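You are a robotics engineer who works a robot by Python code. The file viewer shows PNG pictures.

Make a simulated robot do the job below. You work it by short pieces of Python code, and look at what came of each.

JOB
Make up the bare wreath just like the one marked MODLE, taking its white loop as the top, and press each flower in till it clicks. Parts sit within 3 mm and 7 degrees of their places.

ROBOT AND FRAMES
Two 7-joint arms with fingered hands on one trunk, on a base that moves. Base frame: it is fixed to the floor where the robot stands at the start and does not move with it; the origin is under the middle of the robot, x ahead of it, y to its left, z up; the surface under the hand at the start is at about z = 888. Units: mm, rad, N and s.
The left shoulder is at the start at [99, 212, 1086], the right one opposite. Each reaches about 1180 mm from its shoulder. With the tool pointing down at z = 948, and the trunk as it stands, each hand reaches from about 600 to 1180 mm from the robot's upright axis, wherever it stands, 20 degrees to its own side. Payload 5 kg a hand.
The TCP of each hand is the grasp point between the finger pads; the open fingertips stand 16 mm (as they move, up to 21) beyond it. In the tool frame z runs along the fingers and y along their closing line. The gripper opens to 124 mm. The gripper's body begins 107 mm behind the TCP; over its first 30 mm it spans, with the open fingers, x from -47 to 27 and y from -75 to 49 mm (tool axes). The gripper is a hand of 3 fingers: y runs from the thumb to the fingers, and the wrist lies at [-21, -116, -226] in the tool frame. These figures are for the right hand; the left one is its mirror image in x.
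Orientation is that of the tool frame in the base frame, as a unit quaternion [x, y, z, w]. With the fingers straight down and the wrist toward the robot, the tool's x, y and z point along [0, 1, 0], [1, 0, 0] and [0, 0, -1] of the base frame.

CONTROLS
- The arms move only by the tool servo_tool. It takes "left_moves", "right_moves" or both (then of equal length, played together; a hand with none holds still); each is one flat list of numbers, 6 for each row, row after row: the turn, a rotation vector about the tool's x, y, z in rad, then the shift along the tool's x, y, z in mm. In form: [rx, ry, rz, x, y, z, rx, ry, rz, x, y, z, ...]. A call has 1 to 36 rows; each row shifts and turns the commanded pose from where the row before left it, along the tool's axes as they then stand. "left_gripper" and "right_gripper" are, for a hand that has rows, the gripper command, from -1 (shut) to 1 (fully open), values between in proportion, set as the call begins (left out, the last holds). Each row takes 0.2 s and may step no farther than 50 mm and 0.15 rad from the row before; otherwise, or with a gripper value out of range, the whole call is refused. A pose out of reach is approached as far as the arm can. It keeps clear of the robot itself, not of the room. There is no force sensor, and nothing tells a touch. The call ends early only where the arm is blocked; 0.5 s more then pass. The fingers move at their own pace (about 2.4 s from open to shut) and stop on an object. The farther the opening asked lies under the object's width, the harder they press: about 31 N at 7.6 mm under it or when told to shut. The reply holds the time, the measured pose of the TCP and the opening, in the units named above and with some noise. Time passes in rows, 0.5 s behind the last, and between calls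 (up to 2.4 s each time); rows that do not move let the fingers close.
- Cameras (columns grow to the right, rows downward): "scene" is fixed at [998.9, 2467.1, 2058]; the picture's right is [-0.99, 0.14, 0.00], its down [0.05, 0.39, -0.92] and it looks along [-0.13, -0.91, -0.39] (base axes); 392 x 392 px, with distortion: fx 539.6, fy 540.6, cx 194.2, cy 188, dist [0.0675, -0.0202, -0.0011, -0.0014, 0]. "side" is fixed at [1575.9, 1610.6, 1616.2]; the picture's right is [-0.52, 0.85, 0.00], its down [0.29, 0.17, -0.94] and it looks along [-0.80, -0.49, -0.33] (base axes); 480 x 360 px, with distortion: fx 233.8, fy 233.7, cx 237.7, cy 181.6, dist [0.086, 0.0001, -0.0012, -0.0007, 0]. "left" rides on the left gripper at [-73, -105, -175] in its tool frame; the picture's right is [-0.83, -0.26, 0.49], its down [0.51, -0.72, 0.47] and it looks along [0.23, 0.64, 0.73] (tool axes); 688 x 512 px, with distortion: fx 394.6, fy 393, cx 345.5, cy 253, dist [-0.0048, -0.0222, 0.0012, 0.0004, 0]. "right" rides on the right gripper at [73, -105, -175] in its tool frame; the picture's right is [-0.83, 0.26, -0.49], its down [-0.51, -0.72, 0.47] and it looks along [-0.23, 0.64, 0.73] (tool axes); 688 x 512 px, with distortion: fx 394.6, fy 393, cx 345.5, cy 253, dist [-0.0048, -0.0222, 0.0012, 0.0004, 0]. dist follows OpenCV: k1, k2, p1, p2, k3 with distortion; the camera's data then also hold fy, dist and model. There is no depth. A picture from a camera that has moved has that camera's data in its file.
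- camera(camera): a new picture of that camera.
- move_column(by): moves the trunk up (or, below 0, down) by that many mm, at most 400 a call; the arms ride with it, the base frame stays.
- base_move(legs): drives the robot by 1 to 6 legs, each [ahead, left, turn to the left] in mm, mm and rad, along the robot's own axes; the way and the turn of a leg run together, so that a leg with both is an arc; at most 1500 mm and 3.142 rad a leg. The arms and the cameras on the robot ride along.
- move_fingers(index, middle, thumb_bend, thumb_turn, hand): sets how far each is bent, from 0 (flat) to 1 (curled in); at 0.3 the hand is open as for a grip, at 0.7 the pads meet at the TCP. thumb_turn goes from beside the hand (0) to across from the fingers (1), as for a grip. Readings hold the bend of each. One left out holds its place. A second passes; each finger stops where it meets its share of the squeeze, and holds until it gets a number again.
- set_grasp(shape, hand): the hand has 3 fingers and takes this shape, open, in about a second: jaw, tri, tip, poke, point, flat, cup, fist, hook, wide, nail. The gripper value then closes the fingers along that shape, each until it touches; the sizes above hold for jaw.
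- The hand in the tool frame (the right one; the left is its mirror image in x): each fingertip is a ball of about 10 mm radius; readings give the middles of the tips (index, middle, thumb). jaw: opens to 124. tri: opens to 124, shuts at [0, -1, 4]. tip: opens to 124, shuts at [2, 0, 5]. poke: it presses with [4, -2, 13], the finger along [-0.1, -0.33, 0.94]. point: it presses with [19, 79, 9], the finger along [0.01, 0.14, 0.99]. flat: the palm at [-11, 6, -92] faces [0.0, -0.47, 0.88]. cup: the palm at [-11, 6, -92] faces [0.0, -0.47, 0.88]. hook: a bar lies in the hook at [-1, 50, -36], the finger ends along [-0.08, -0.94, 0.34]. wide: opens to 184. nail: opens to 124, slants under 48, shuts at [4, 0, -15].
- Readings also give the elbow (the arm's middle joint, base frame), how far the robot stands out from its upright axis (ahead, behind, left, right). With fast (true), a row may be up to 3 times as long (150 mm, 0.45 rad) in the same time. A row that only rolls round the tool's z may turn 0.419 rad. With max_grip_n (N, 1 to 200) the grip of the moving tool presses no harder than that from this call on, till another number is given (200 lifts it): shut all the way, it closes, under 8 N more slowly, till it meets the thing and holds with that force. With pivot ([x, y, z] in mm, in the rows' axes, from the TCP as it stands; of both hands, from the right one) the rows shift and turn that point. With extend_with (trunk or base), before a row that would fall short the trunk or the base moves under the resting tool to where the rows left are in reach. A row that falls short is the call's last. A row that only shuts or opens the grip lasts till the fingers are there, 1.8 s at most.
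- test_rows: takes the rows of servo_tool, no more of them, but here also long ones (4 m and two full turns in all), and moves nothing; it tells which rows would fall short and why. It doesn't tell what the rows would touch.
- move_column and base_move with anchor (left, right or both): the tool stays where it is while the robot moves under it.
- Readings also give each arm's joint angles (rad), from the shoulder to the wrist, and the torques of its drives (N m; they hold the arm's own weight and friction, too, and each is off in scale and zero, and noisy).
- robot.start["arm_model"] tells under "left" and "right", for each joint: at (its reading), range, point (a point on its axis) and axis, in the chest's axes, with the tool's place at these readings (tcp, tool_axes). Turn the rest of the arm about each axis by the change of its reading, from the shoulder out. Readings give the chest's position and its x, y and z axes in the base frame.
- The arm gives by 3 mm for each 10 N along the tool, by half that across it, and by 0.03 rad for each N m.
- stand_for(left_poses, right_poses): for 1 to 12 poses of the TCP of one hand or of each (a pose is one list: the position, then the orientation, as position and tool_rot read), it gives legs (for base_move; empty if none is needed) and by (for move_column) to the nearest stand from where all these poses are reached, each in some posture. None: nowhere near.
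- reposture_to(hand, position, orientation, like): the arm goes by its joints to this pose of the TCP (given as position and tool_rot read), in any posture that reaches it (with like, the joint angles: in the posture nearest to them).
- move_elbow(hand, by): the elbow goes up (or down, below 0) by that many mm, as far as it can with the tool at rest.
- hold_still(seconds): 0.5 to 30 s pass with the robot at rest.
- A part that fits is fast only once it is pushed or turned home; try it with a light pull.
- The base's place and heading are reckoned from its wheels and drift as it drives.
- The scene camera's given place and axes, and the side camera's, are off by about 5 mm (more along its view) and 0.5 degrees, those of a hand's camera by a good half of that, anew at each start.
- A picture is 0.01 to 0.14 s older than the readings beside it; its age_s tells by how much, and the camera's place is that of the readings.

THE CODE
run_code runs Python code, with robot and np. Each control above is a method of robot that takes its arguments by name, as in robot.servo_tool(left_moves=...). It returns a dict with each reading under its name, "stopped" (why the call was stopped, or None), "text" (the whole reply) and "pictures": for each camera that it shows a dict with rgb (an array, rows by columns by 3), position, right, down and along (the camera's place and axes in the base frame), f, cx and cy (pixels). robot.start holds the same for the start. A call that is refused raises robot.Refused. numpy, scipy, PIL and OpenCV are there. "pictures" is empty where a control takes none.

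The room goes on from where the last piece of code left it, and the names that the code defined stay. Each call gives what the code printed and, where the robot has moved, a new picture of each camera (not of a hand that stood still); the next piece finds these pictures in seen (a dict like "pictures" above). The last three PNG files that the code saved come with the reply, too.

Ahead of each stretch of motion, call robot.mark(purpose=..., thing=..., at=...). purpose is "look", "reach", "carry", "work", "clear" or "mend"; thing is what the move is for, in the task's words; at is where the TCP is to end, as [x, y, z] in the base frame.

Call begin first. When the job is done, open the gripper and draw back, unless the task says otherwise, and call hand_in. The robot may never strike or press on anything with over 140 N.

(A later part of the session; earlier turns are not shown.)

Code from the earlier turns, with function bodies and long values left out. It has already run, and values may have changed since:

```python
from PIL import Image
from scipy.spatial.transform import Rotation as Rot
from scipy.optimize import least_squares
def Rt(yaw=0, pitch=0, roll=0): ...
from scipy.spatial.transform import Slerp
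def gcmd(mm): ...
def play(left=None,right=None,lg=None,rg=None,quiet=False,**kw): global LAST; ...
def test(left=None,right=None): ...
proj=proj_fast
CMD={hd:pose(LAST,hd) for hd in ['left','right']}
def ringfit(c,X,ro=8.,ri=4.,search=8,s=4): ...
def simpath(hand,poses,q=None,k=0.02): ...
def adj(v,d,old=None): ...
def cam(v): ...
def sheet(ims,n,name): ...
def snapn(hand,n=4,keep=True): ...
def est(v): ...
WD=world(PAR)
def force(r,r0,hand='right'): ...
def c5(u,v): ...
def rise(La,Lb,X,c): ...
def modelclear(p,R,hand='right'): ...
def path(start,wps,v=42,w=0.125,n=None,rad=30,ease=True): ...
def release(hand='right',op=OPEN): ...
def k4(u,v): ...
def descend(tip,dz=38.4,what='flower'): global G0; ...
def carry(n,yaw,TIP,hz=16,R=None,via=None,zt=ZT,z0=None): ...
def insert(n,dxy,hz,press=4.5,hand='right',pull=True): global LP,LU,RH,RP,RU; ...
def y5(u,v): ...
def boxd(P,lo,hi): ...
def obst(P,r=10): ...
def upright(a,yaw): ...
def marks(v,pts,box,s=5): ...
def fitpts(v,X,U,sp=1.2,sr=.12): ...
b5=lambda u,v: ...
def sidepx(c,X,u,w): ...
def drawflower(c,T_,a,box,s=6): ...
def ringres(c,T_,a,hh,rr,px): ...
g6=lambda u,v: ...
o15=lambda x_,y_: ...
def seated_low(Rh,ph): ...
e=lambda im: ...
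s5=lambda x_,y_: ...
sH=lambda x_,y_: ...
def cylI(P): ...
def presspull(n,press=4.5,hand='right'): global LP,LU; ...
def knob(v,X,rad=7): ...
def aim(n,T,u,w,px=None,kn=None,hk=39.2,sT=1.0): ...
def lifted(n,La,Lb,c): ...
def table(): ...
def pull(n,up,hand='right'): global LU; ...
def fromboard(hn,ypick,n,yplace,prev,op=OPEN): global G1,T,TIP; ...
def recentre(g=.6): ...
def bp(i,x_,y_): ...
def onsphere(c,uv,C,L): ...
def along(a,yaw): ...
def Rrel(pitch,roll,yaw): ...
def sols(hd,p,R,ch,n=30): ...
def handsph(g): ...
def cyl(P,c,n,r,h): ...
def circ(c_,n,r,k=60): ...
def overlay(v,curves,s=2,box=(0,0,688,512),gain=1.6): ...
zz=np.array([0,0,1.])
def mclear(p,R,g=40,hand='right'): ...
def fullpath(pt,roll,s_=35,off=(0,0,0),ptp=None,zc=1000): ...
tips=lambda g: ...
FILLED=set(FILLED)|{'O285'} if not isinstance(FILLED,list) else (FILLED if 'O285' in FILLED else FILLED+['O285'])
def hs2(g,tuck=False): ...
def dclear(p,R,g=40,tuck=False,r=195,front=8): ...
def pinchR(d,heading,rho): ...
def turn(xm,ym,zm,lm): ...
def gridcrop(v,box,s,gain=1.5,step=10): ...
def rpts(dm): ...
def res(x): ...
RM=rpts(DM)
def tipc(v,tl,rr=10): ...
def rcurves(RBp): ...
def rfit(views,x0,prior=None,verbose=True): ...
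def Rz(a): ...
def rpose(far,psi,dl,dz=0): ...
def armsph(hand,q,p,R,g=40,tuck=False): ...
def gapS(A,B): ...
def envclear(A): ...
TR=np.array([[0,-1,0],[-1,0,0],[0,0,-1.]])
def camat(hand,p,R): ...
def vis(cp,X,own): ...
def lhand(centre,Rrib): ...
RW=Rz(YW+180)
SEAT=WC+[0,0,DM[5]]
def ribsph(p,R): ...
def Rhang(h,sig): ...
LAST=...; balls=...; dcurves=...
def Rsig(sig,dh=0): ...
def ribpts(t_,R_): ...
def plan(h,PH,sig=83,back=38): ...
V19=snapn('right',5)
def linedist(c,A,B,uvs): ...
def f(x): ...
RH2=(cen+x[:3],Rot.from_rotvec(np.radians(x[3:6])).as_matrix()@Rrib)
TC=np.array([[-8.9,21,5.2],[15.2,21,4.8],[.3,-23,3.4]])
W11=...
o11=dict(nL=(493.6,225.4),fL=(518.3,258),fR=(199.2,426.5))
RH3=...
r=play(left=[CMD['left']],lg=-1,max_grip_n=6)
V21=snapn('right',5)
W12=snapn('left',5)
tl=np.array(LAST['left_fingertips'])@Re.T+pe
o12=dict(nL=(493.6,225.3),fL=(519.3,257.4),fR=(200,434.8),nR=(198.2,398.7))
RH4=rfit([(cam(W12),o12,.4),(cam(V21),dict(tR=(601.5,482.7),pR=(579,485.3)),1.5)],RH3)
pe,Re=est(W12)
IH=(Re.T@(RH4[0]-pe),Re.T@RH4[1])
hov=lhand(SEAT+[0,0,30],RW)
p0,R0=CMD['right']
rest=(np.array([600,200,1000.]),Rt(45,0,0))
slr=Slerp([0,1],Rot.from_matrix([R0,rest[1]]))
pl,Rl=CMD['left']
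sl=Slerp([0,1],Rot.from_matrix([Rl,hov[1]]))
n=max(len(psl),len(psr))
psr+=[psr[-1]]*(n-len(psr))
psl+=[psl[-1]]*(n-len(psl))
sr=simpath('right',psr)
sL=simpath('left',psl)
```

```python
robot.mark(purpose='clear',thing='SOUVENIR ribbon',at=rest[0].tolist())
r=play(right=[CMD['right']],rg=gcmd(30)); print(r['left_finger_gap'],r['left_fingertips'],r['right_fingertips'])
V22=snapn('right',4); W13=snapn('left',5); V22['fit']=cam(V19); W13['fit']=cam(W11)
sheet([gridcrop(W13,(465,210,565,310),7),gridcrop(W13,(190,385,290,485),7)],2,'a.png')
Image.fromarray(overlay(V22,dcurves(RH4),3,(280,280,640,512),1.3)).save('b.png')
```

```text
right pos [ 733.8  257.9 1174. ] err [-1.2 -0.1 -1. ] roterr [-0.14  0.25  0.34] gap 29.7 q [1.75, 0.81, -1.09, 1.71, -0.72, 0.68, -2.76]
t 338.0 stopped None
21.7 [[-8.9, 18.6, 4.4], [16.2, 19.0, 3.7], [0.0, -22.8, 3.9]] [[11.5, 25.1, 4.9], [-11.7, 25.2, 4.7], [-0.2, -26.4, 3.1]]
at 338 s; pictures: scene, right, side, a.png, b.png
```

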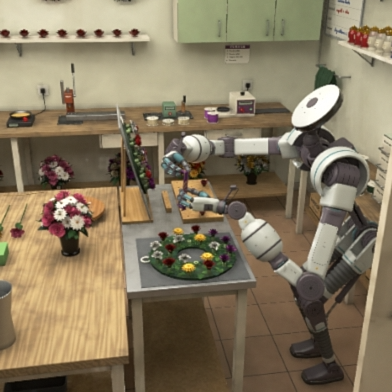

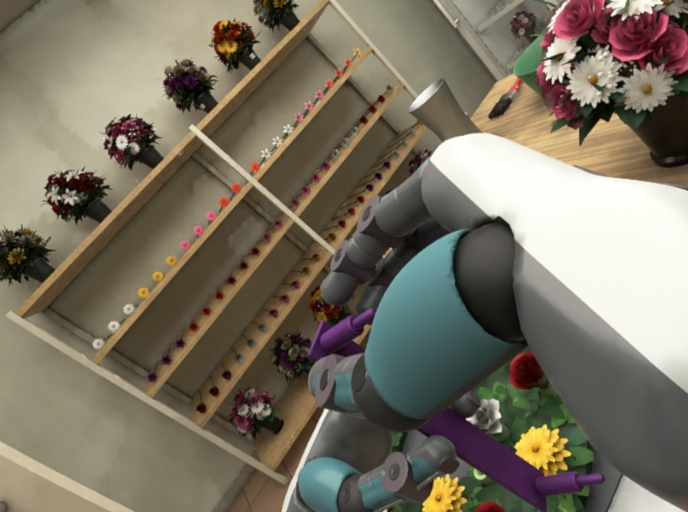

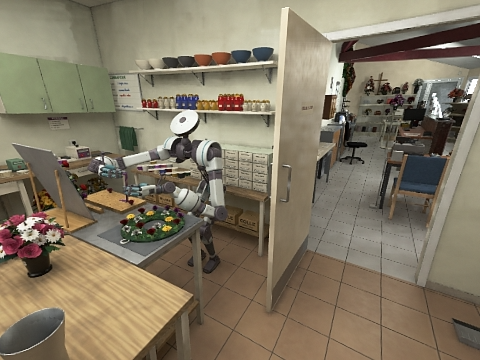

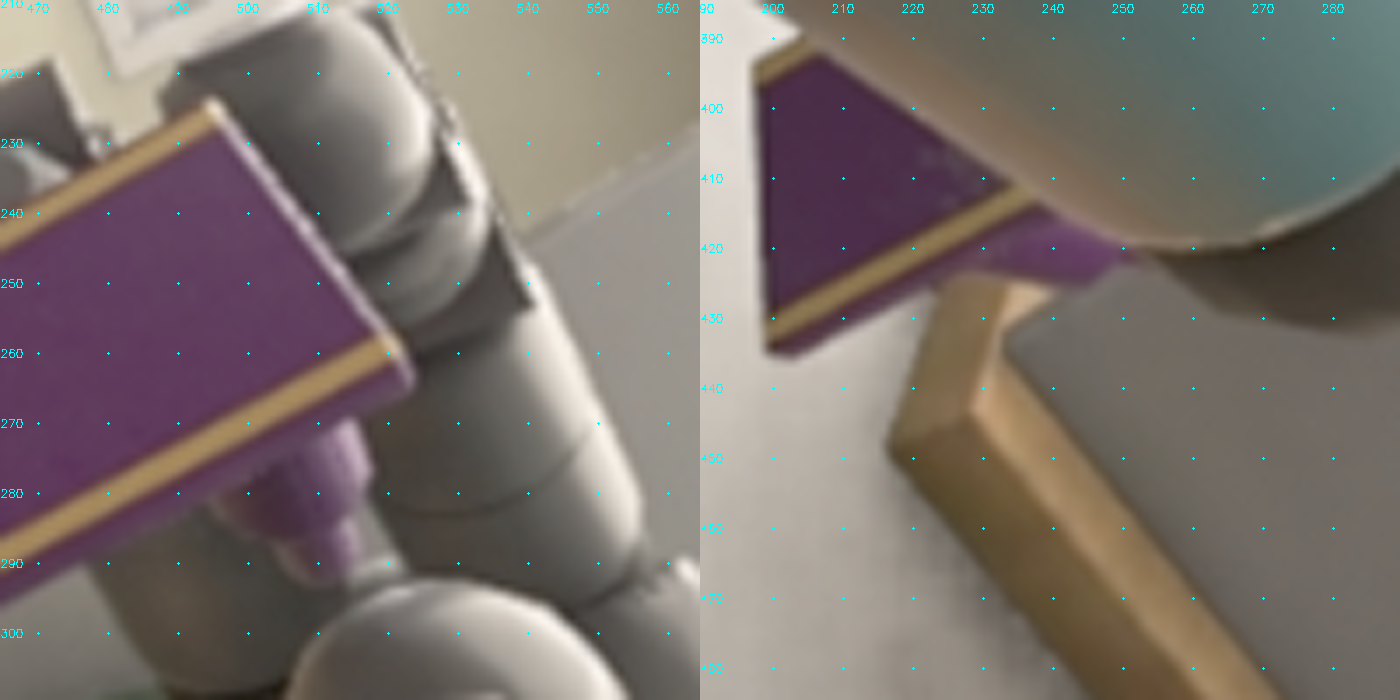

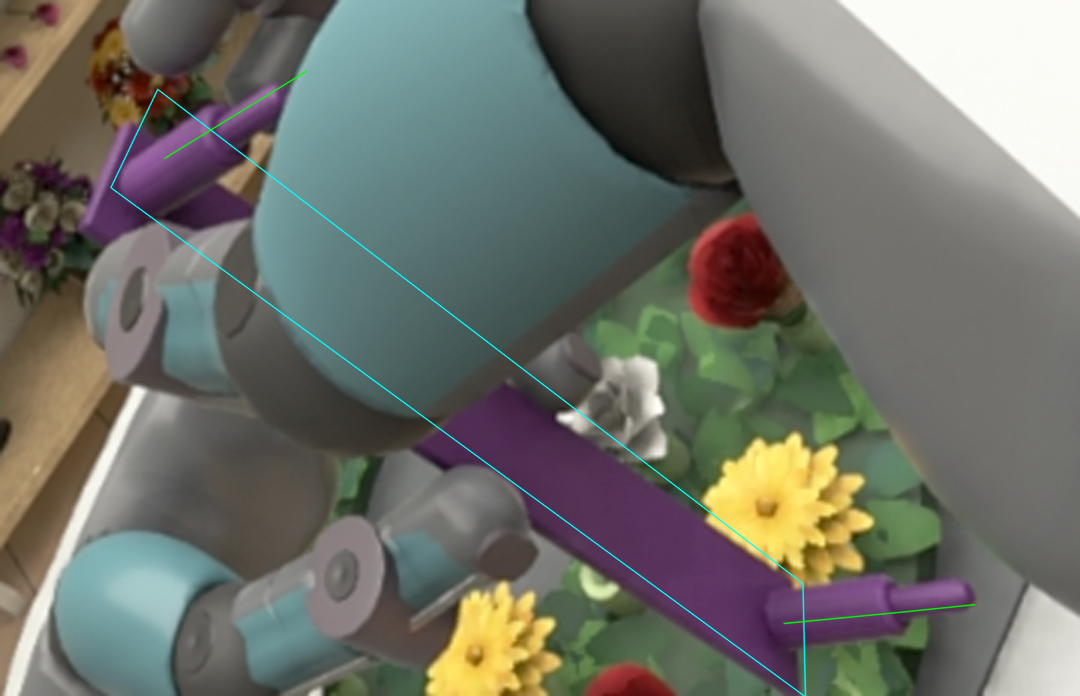

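```python
o13=dict(nL=(494.8,225),fL=(520.5,258),fR=(199,431.8),nR=(197.5,395),tL=(509.7,287.5),pL=(506.5,278.5))
o22=dict(tR=(599.5,478.5),pR=(577.5,481.5),pL=(354,323),qL=(329,340))
c13=cam(W13); c22=cam(V22); pe,Re=est(W13); FTL=np.array([[-8.7,18.6,4.9],[15.8,19.3,4.3],[.2,-22.8,3.4]]); tl=FTL@Re.T+pe
def f(x):
    R_=Rot.from_rotvec(np.radians(x[3:6])).as_matrix()@RH4[1]; t_=RH4[0]+x[:3]; X=lambda k:R_@RM[k]+t_; c2=adj(c22,x[6:12])
    return np.concatenate([((proj(c13,np.array([X(k) for k in o13]))-np.array(list(o13.values())))/.6).ravel(),((proj(c2,np.array([X(k) for k in o22]))-np.array(list(o22.values())))/1.2).ravel(),x[6:12]/[2,2,2,.25,.25,.25],((proj(c2,tl[2])-[437,455])/2.).ravel()])
s=least_squares(f,np.zeros(12)); x=s.x; print(x,s.fun.round(1))
RH5=(RH4[0]+x[:3],Rot.from_rotvec(np.radians(x[3:6])).as_matrix()@RH4[1]); IH=(Re.T@(RH5[0]-pe),Re.T@RH5[1])
print('in hand',IH[0],np.degrees(Rot.from_matrix(IH[1]@TR).as_rotvec())); print('tips',(FTL-IH[0])@IH[1])
hov=lhand(SEAT+[0,0,30],RW); pl,Rl=CMD['left']; sl=Slerp([0,1],Rot.from_matrix([Rl,hov[1]]))
psl=[CMD['left']]+path(CMD['left'],[(pl-Rl[:,2]*28,Rl),(np.array([718,395,1072.]),sl(.5).as_matrix()),(np.r_[hov[0][:2],1003],hov[1]),hov],v=30,w=.115,rad=25)
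t=test(left=psl,right=psr[:len(psl)]); print(len(psl),t[:30])
if 'every row' in t and np.abs(s.fun).max()<5:
    robot.mark(purpose='carry',thing='SOUVENIR ribbon',at=hov[0].tolist())
    r=play(left=psl,right=psr[:len(psl)]); print(r['left_fingertips'])
    V23=snapn('right',5); W14=snapn('left',5)
    Image.fromarray(gridcrop(V23,(220,10,400,210),5.5)).save('a.png')
    sheet([gridcrop(W14,(460,205,570,330),6.5),gridcrop(W14,(190,370,310,470),6.5)],2,'b.png')
```

```text
[-1.83  1.8  -0.46 -0.36 -1.93  0.98  0.4  -1.1  -0.87  0.06  0.03 -0.15] [ 1.5 -0.6  0.2 -0.4 -0.2  0.2  0.3  0.   0.6  1.8 -2.5 -1.3  0.6 -0.1  0.3 -0.2  1.3 -0.3 -1.5  1.1  0.2 -0.5 -0.4  0.2  0.1 -0.6 -1.2 -1.1]
in hand [ 1.56 -1.37  0.63] [ 0.08 -0.31 -0.3 ]
tips [[-19.92  10.34  -4.29]
 [-20.75 -14.15  -3.56]
 [ 21.43   1.24  -2.8 ]]
20 every row is in reach
left fin
left pos [723.1 478.5 955.1] err [-0.84  0.99  0.1 ] roterr [-0.15 -0.25 -0.31] gap 21.7 q [1.58, 0.97, -0.95, 2.09, 0.85, -1.49, 0.95]
right pos [602.2 200.4 999.4] err [ 2.2  0.4 -0.6] roterr [-0.11  0.04  0.44] gap 30.1 q [2.07, 0.91, -1.44, 2.26, -1.89, 1.12, -2.52]
t 342.3 stopped None
[[-8.9, 18.6, 4.4], [16.2, 19.0, 3.7], [0.0, -22.8, 3.9]]
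at 342 s; pictures: scene, right, left, side, a.png, b.png
```

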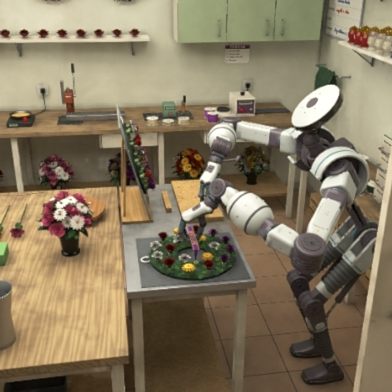

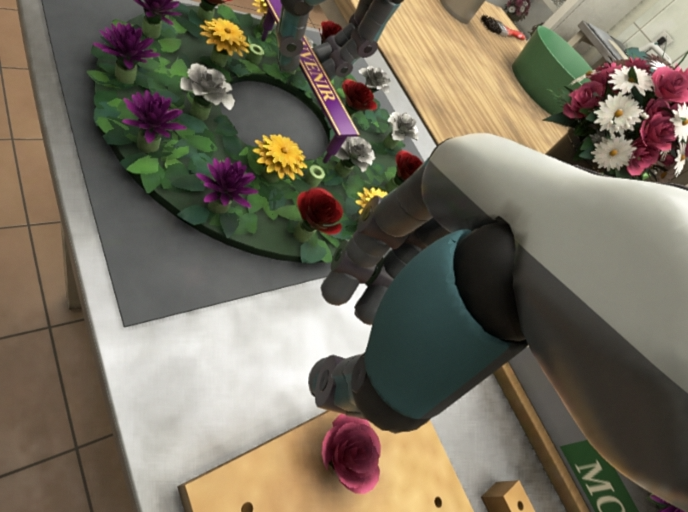

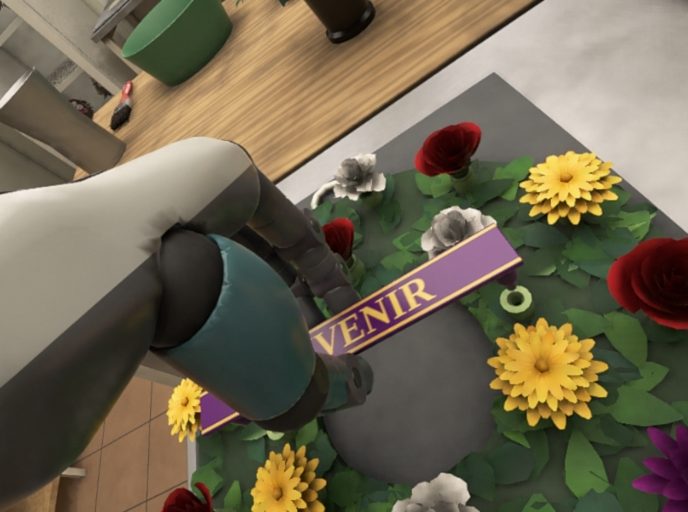

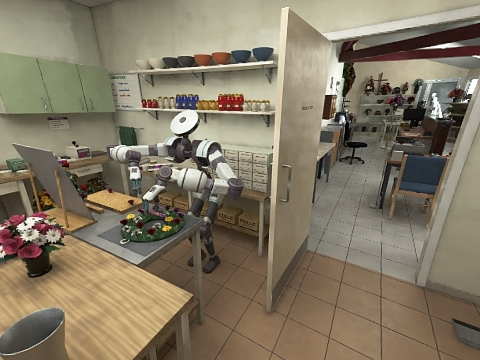

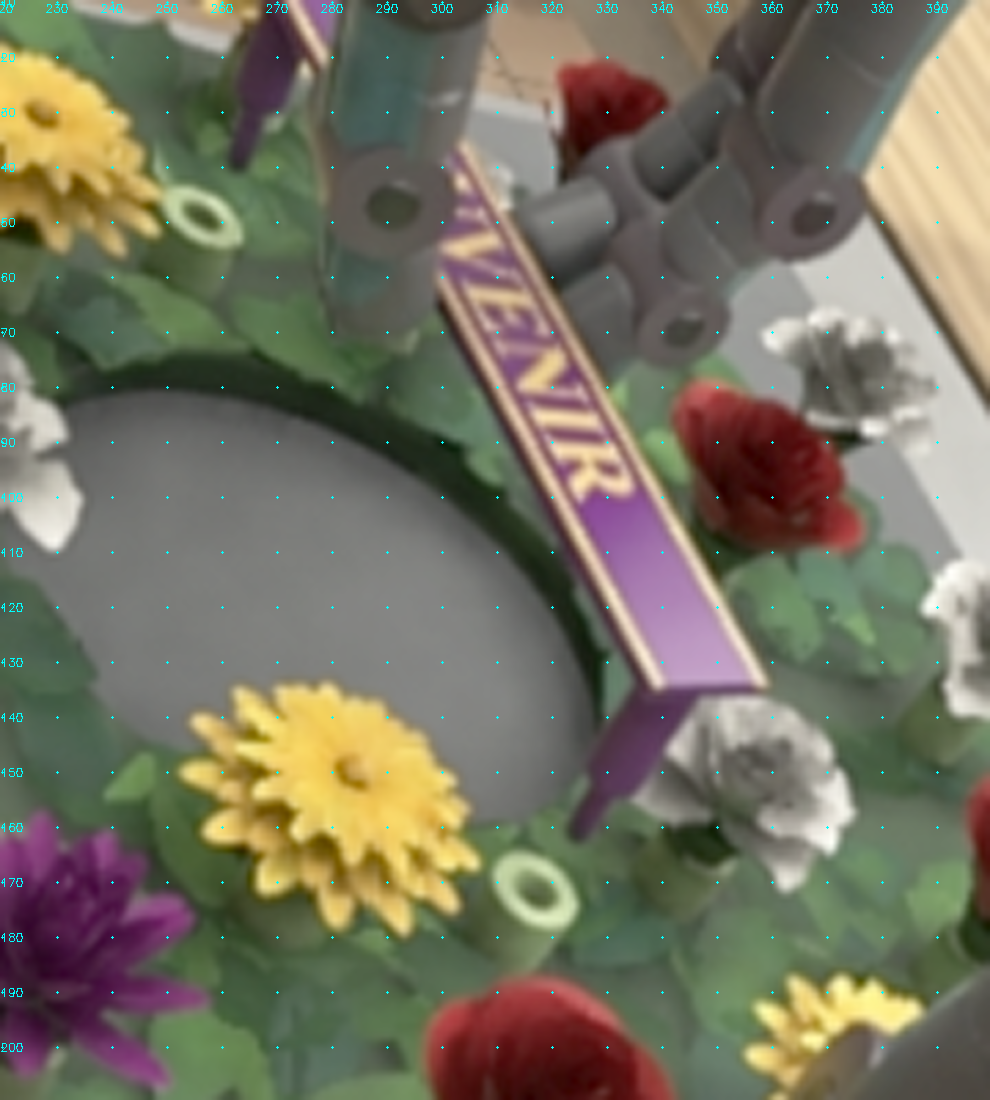

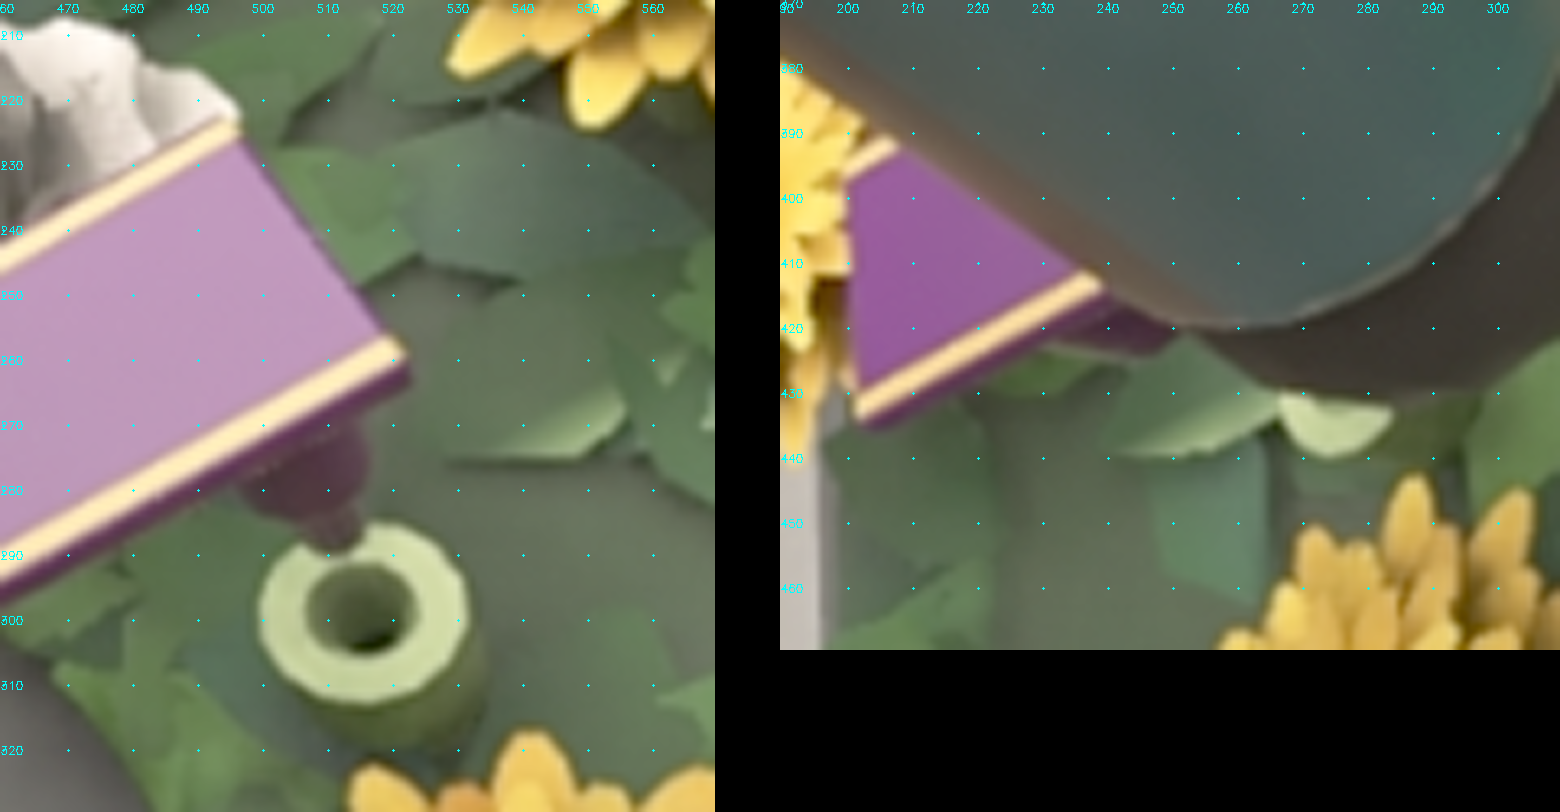

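```python
W14=snapn('left',8); V23=snapn('right',8)
sk={}
for nm,v in (('W',W14),('V',V23)):
    b=cam(v); sk[nm]={}
    for m in ('I90','I270'):
        if nm=='W' and m=='I270': continue
        uv,q=ringfit(b|{'rgb':v['rgb']},WD[m],ro=9.1,ri=4.3,search=10); print(nm,m,uv,q,proj(b,WD[m])); sk[nm][m]=uv
sheet([gridcrop(V23,(300,125,365,185),11,step=5),gridcrop(V23,(235,0,300,60),11,step=5)],2,'a.png')
sheet([gridcrop(W14,(490,250,540,315),11,step=5),gridcrop(W14,(220,400,295,450),10,step=5)],2,'b.png')
```

```text
W I90 [515.29 298.68] 0.9067488312721252 [[514.52 297.02]]
V I90 [317.25 171.53] 0.8914480209350586 [[317.05 171.55]]
V I270 [256.51  48.87] 0.7926388382911682 [[257.89  49.02]]
at 342 s; pictures: a.png, b.png
```

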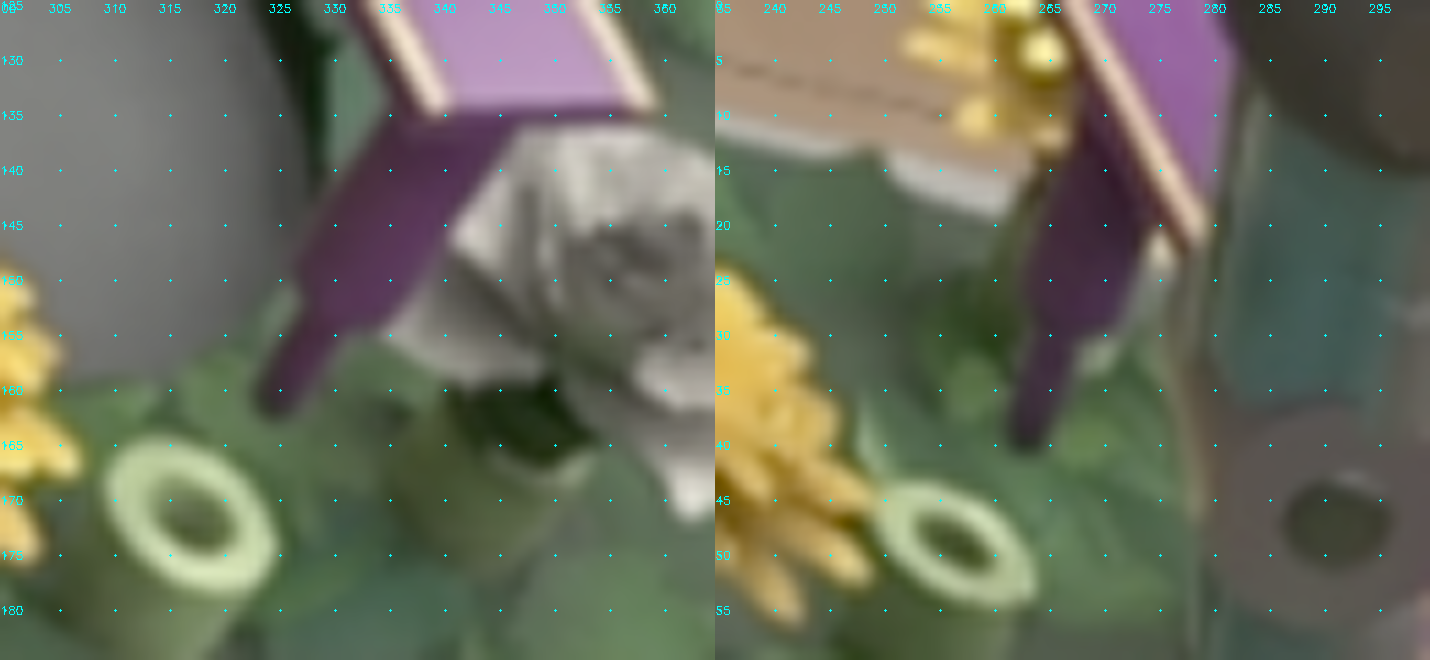

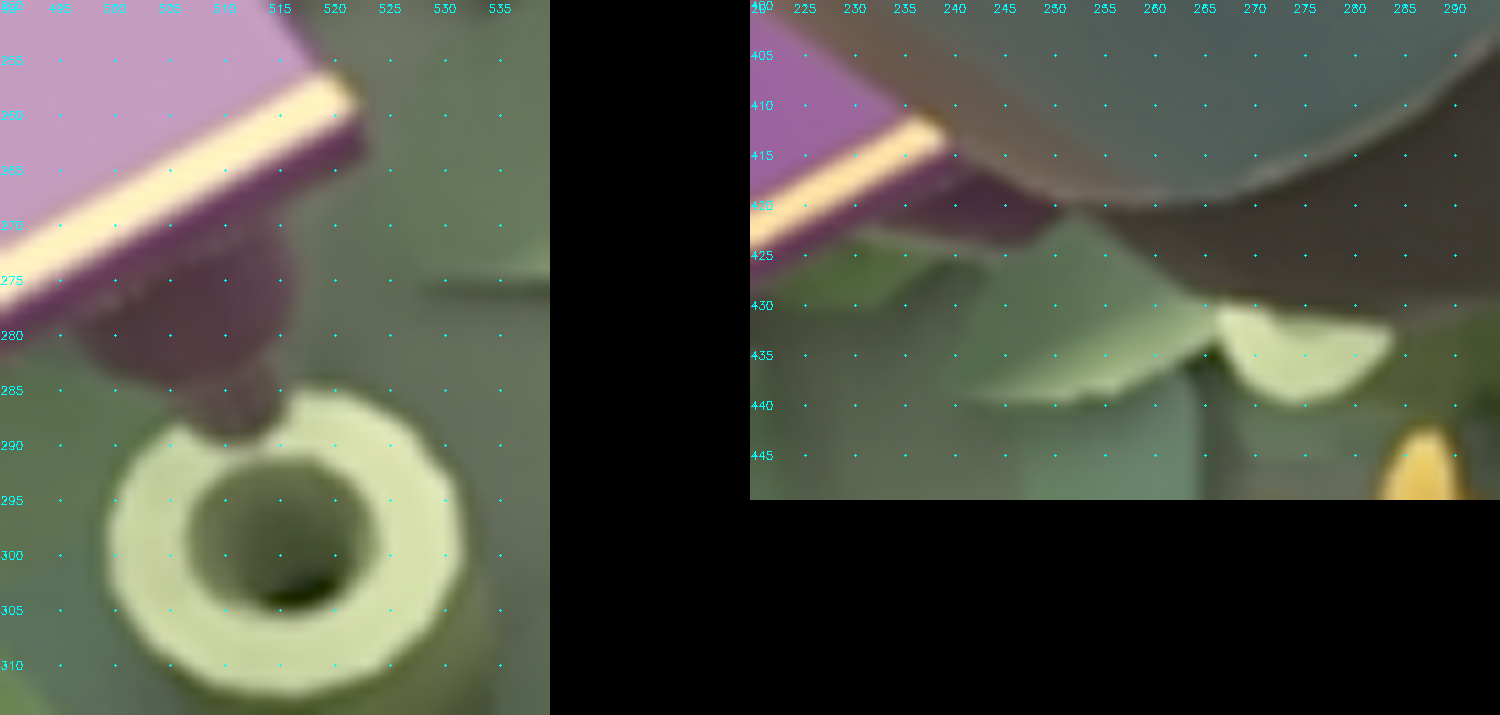

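```python
def jointfit(views,R0_,t0_,verbose=True):
    """views: (camera, ribbon picks, socket picks, px sigma, pos sigma, rot sigma)"""
    def f(x):
        R_=Rot.from_rotvec(np.radians(x[3:6])).as_matrix()@R0_; t_=t0_+x[:3]; o=[x[:6]/30]
        for i,(b,ob,so,sg,sp,sr) in enumerate(views):
            d=x[6+6*i:12+6*i]; c=adj(b,d)
            o+=[((proj(c,np.array([R_@RM[k]+t_ for k in ob]))-np.array(list(ob.values())))/sg).ravel(),d/[sp,sp,sp,sr,sr,sr]]
            if so: o.append(((proj(c,np.array([WD[k] for k in so]))-np.array(list(so.values())))/.35).ravel())
        return np.concatenate(o)
    s=least_squares(f,np.zeros(6+6*len(views))); x=s.x; R_=Rot.from_rotvec(np.radians(x[3:6])).as_matrix()@R0_; t_=t0_+x[:3]
    if verbose:
        print('max res',np.abs(s.fun).max().round(1),'sd',np.sqrt(np.diag(np.linalg.inv(s.jac.T@s.jac)))[:6]); print('cams',x[6:].reshape(-1,6))
        print('R peg tip - I90',R_@RM['tL']+t_-WD['I90'],'S peg tip - I270',R_@RM['tR']+t_-WD['I270'],'shoulders',(R_@RM['pL']+t_-WD['I90']),(R_@RM['pR']+t_-WD['I270']),'rot',np.degrees(Rot.from_matrix(R_@RW.T).as_rotvec()))
    return (t_,R_),[adj(v[0],x[6+6*i:12+6*i]) for i,v in enumerate(views)]
o14=dict(nL=(495.6,224),fL=(520.7,257.6),fR=(201.3,432.3),nR=(199.3,396),tL=(511,285.5),pL=(506.5,275.7))
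o23=dict(tL=(325,160.4),pL=(331.5,150.8),fL=(339.2,134.6),nL=(358.2,134.2),tR=(263,38.7),pR=(267.3,27))
RH6,cs=jointfit([(cam(W14),o14,dict(I90=sk['W']['I90'],I270=(276.5,425.5)),.5,2,.4),(cam(V23),o23,sk['V'],.4,1.5,.25)],RW,SEAT+[0,0,30])
W14['fit'],V23['fit']=cs; pe,Re=est(W14); IH=(Re.T@(RH6[0]-pe),Re.T@RH6[1]); print('in hand',IH[0],np.degrees(Rot.from_matrix(IH[1]@TR).as_rotvec())); print('tips',(FTL-IH[0])@IH[1])
```

```text
max res 1.8 sd [0.38 0.27 0.39 0.16 0.37 0.13]
cams [[ 0.65 -0.24 -0.4   0.34 -0.22  0.35]
 [-0.52 -0.87  0.64 -0.14  0.    0.36]]
R peg tip - I90 [-0.51 -0.75 19.07] S peg tip - I270 [ 2.66 -0.74 15.36] shoulders [-1.13 -0.45 33.89] [ 2.04 -0.44 30.18] rot [-1.14 -2.39 -0.96]
in hand [ 1.63 -2.23 -0.  ] [-1.7  -1.61  0.07]
tips [[-20.68  10.15  -5.8 ]
 [-21.38 -14.32  -4.54]
 [ 20.66   1.36  -2.83]]
at 342 s; pictures: none, as the robot has not moved
```

```python
def lmove(cur,centre,Rrib):
    """left command that takes the ribbon from cur to the given pose"""
    D=Rrib@cur[1].T; p0,R0=CMD['left']; pe_=cur[0]-cur[1]@IH[1].T@IH[0]; pn=np.array(centre)+D@(pe_-cur[0]); return p0+(pn-pe_),D@R0
a=lmove(RH6,SEAT+[0,0,22],RW); b=lmove(RH6,SEAT+[0,0,5],RW)
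ps=path(CMD['left'],[a],n=2,ease=False)+path(a,[b],n=4)
robot.mark(purpose='carry',thing='SOUVENIR ribbon',at=b[0].tolist())
R_0=LAST; r=play(left=ps); print(r['left_fingertips'],force(r,R_0,'left'))
V24=snapn('right',6); W15=snapn('left',6); V24['fit']=cam(V23)
sheet([gridcrop(V24,(295,130,365,195),10,step=5),gridcrop(V24,(232,5,302,70),10,step=5)],2,'a.png')
sheet([gridcrop(W15,(460,205,570,330),6.5),gridcrop(W15,(190,370,310,470),6.5)],2,'b.png')
```

```text
left pos [724.  478.6 927. ] err [-0.87  1.26 -0.88] roterr [ 0.08 -0.12 -0.13] gap 21.7 q [1.56, 0.94, -0.97, 2.06, 0.83, -1.51, 0.95]
t 343.7 stopped None
[[-8.9, 18.6, 4.4], [16.2, 19.0, 3.7], [0.0, -22.8, 3.9]] [-1.15 -0.17  1.24]
at 344 s; pictures: scene, left, side, a.png, b.png
```

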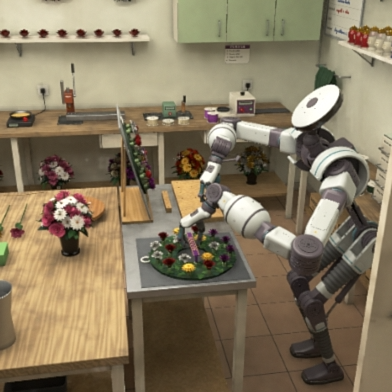

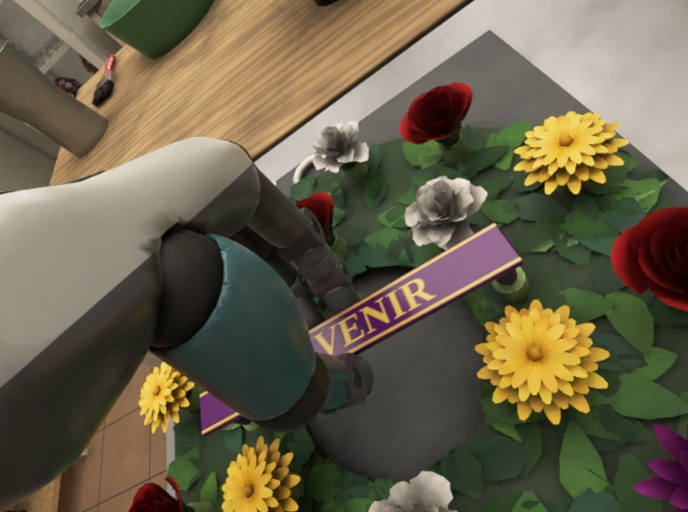

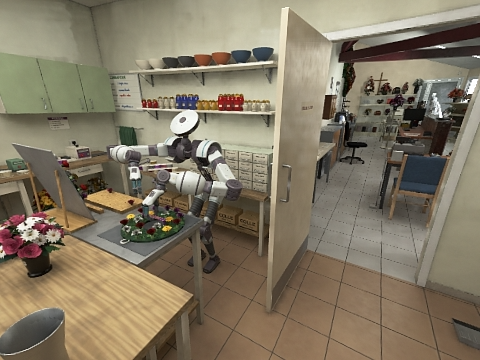

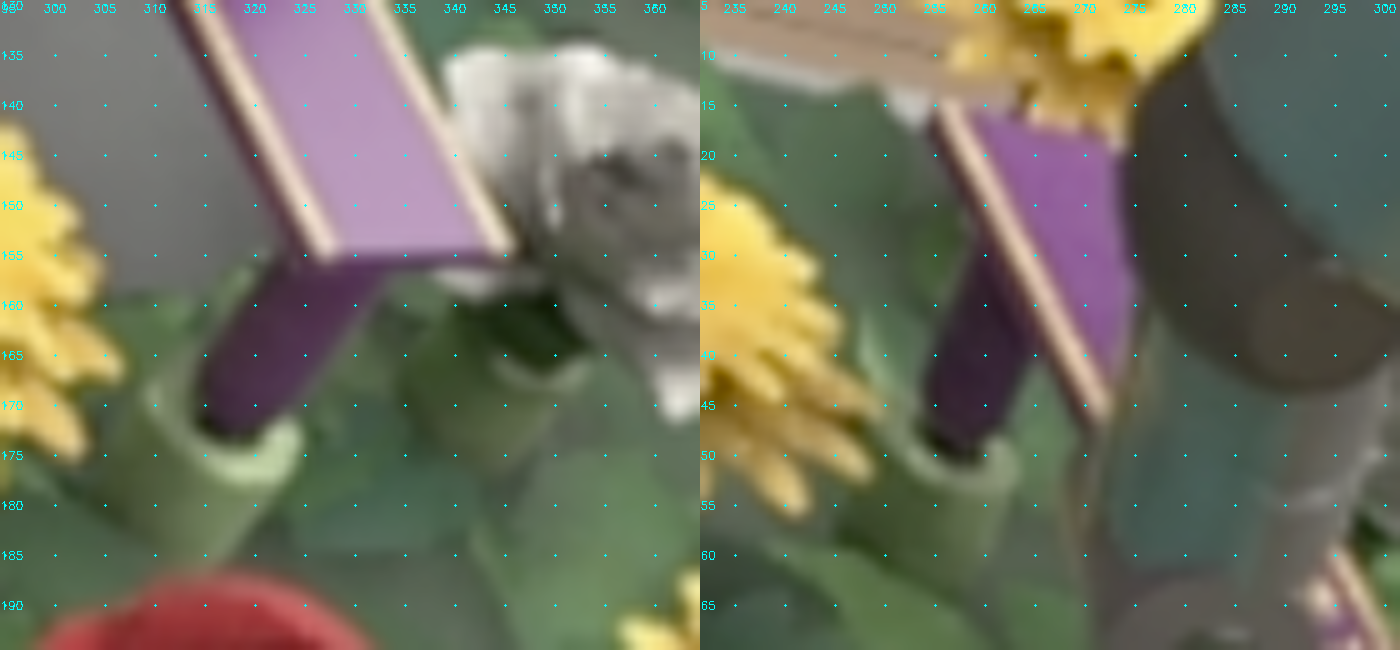

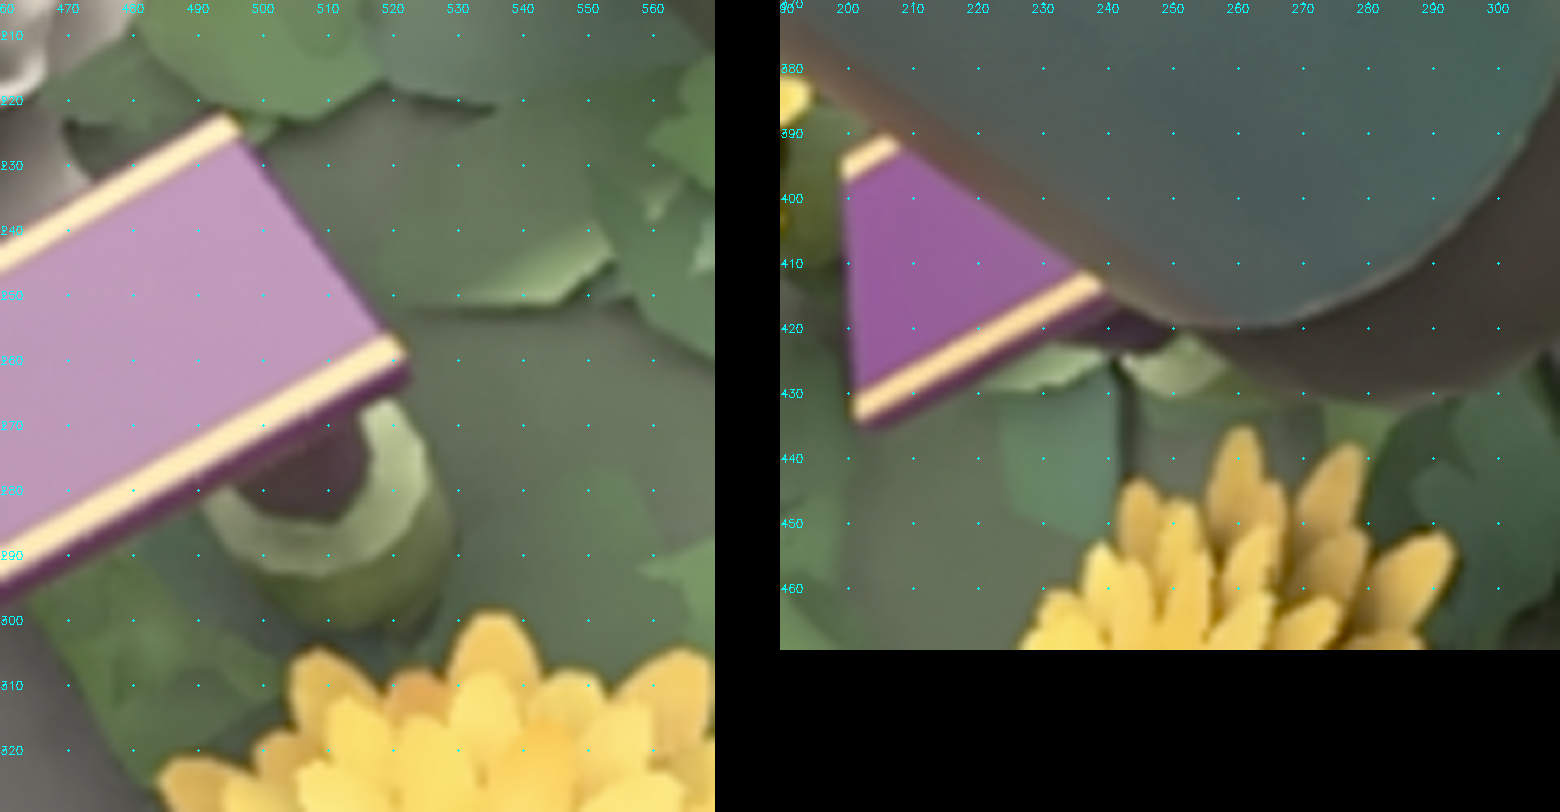

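```python
cV=cam(V23)
def pred(dz): return {k:proj(cV,RW@RM[k]+SEAT+[0,0,dz])[0].round(1) for k in ('fL','nL','fR','pL','pR')}
print(0,pred(0)); print(4,pred(4))
p0,R0=CMD['left']; R_1=LAST
robot.mark(purpose='work',thing='press the SOUVENIR ribbon home',at=(p0+[0,0,-10]).tolist())
r=play(left=[(p0+[0,0,-z_],R0) for z_ in (1,3.5,6,8.5,10)],lg=-1,max_grip_n=22); print(r['left_fingertips'],force(r,R_1,'left'))
V25=snapn('right',6); W16=snapn('left',6); V25['fit']=cV
sheet([gridcrop(V25,(295,130,365,195),10,step=5),gridcrop(V25,(232,5,302,70),10,step=5)],2,'a.png')
sheet([gridcrop(W16,(460,205,570,330),6.5),gridcrop(W16,(190,370,310,470),6.5)],2,'b.png')
```

```text
0 {'fL': array([325.4, 158.1]), 'nL': array([343.2, 157.7]), 'fR': array([254.6,  17.9]), 'pL': array([317. , 171.4]), 'pR': array([256.8,  48.8])}
4 {'fL': array([327.3, 155.5]), 'nL': array([345.1, 155.2]), 'fR': array([255.7,  14.7]), 'pL': array([318.6, 169.1]), 'pR': array([257.9,  46. ])}
left pos [724.2 478.  916.3] err [-0.67  0.66 -1.58] roterr [ 0.08 -0.11 -0.29] gap 4.5 q [1.56, 0.95, -0.99, 2.05, 0.82, -1.49, 0.96]
t 345.2 stopped None
[[-7.8, 7.0, 3.5], [14.4, 7.8, 1.9], [-0.3, -6.2, 1.3]] [ 0.47  0.14 -0.94]
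at 345 s; pictures: scene, left, side, a.png, b.png
```

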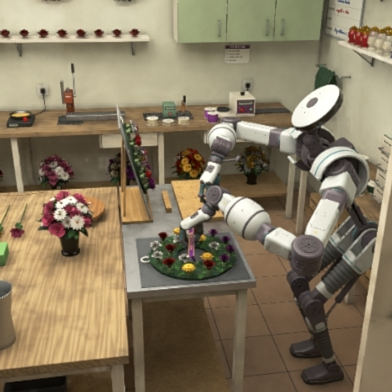

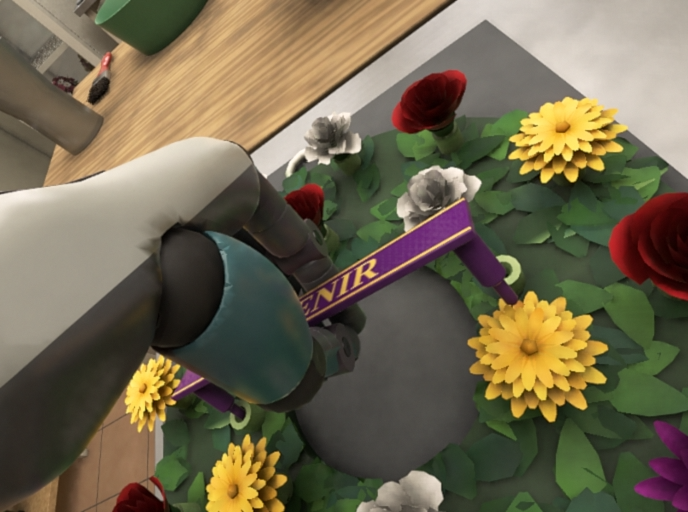

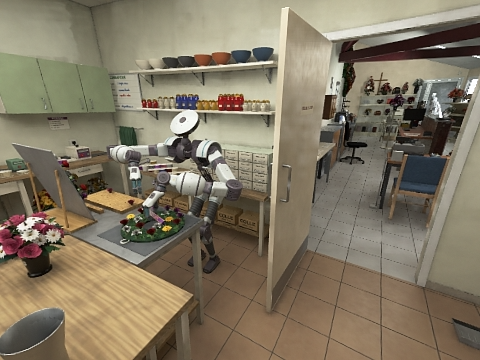

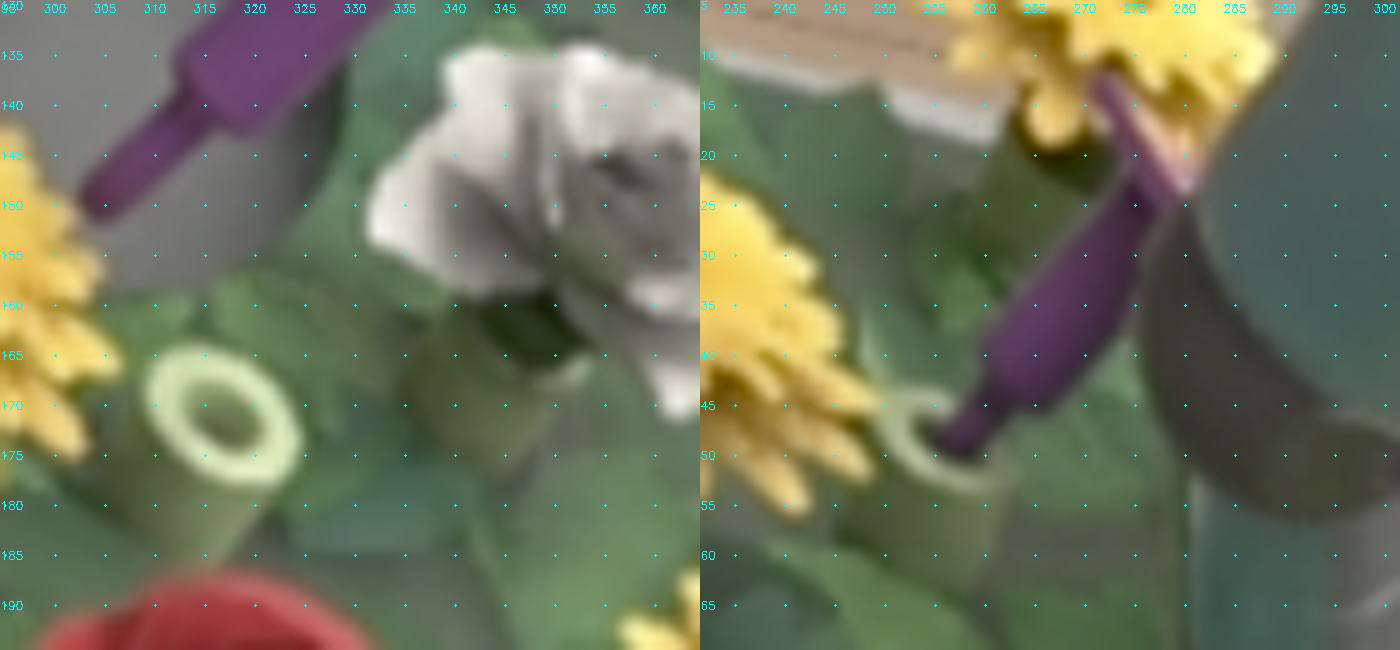

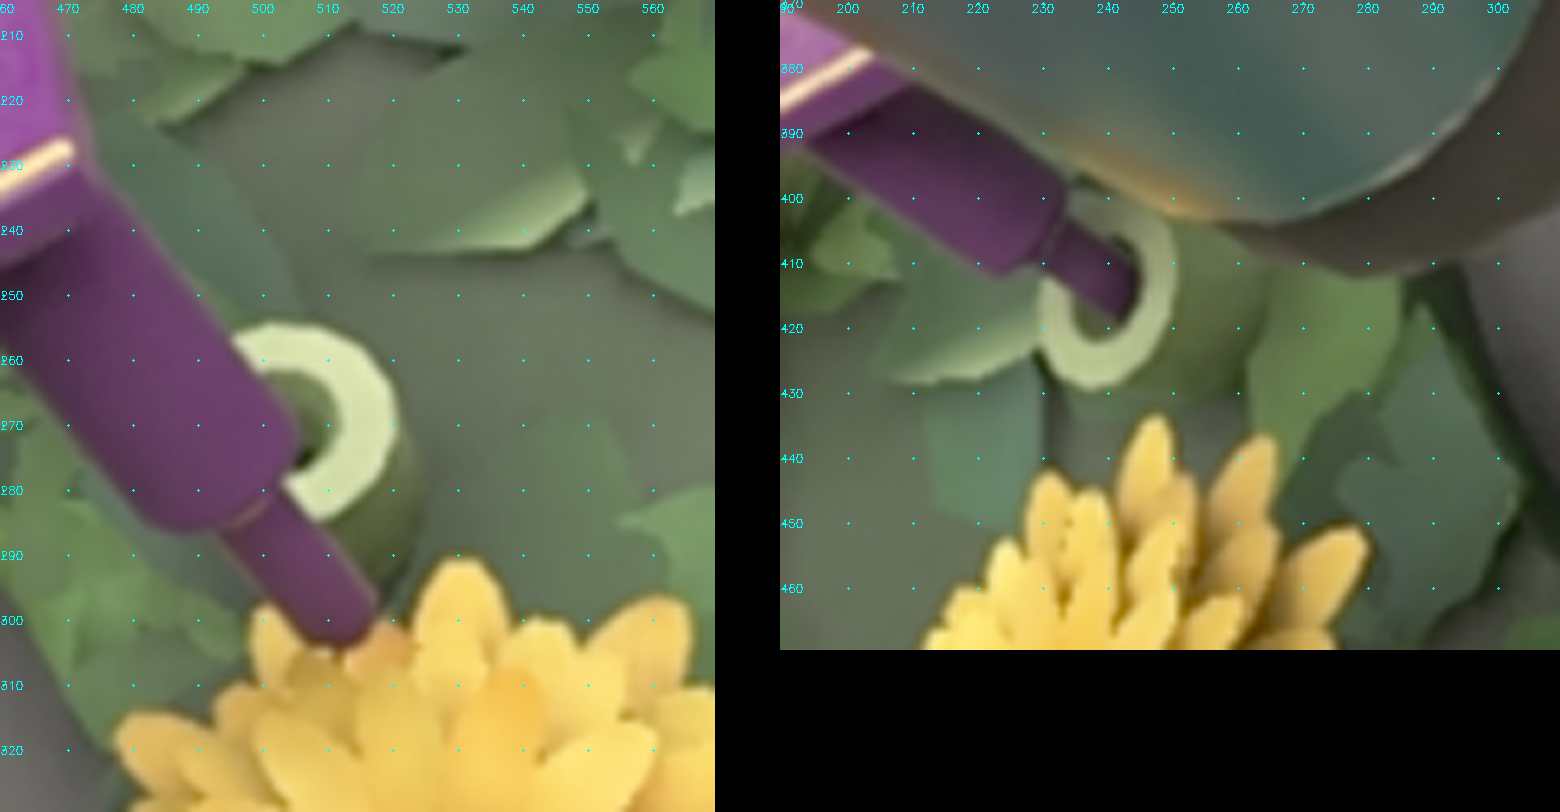

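```python
V25=snapn('right',8); W16=snapn('left',8); V25['fit']=cV
Image.fromarray(gridcrop(V25,(235,0,385,185),6)).save('a.png')
sheet([gridcrop(W16,(430,185,540,315),6),gridcrop(W16,(155,345,265,440),6)],2,'b.png')
Image.fromarray(gridcrop(W16,(270,230,400,390),6)).save('c.png')
```

```text
at 345 s; pictures: a.png, b.png, c.png
```

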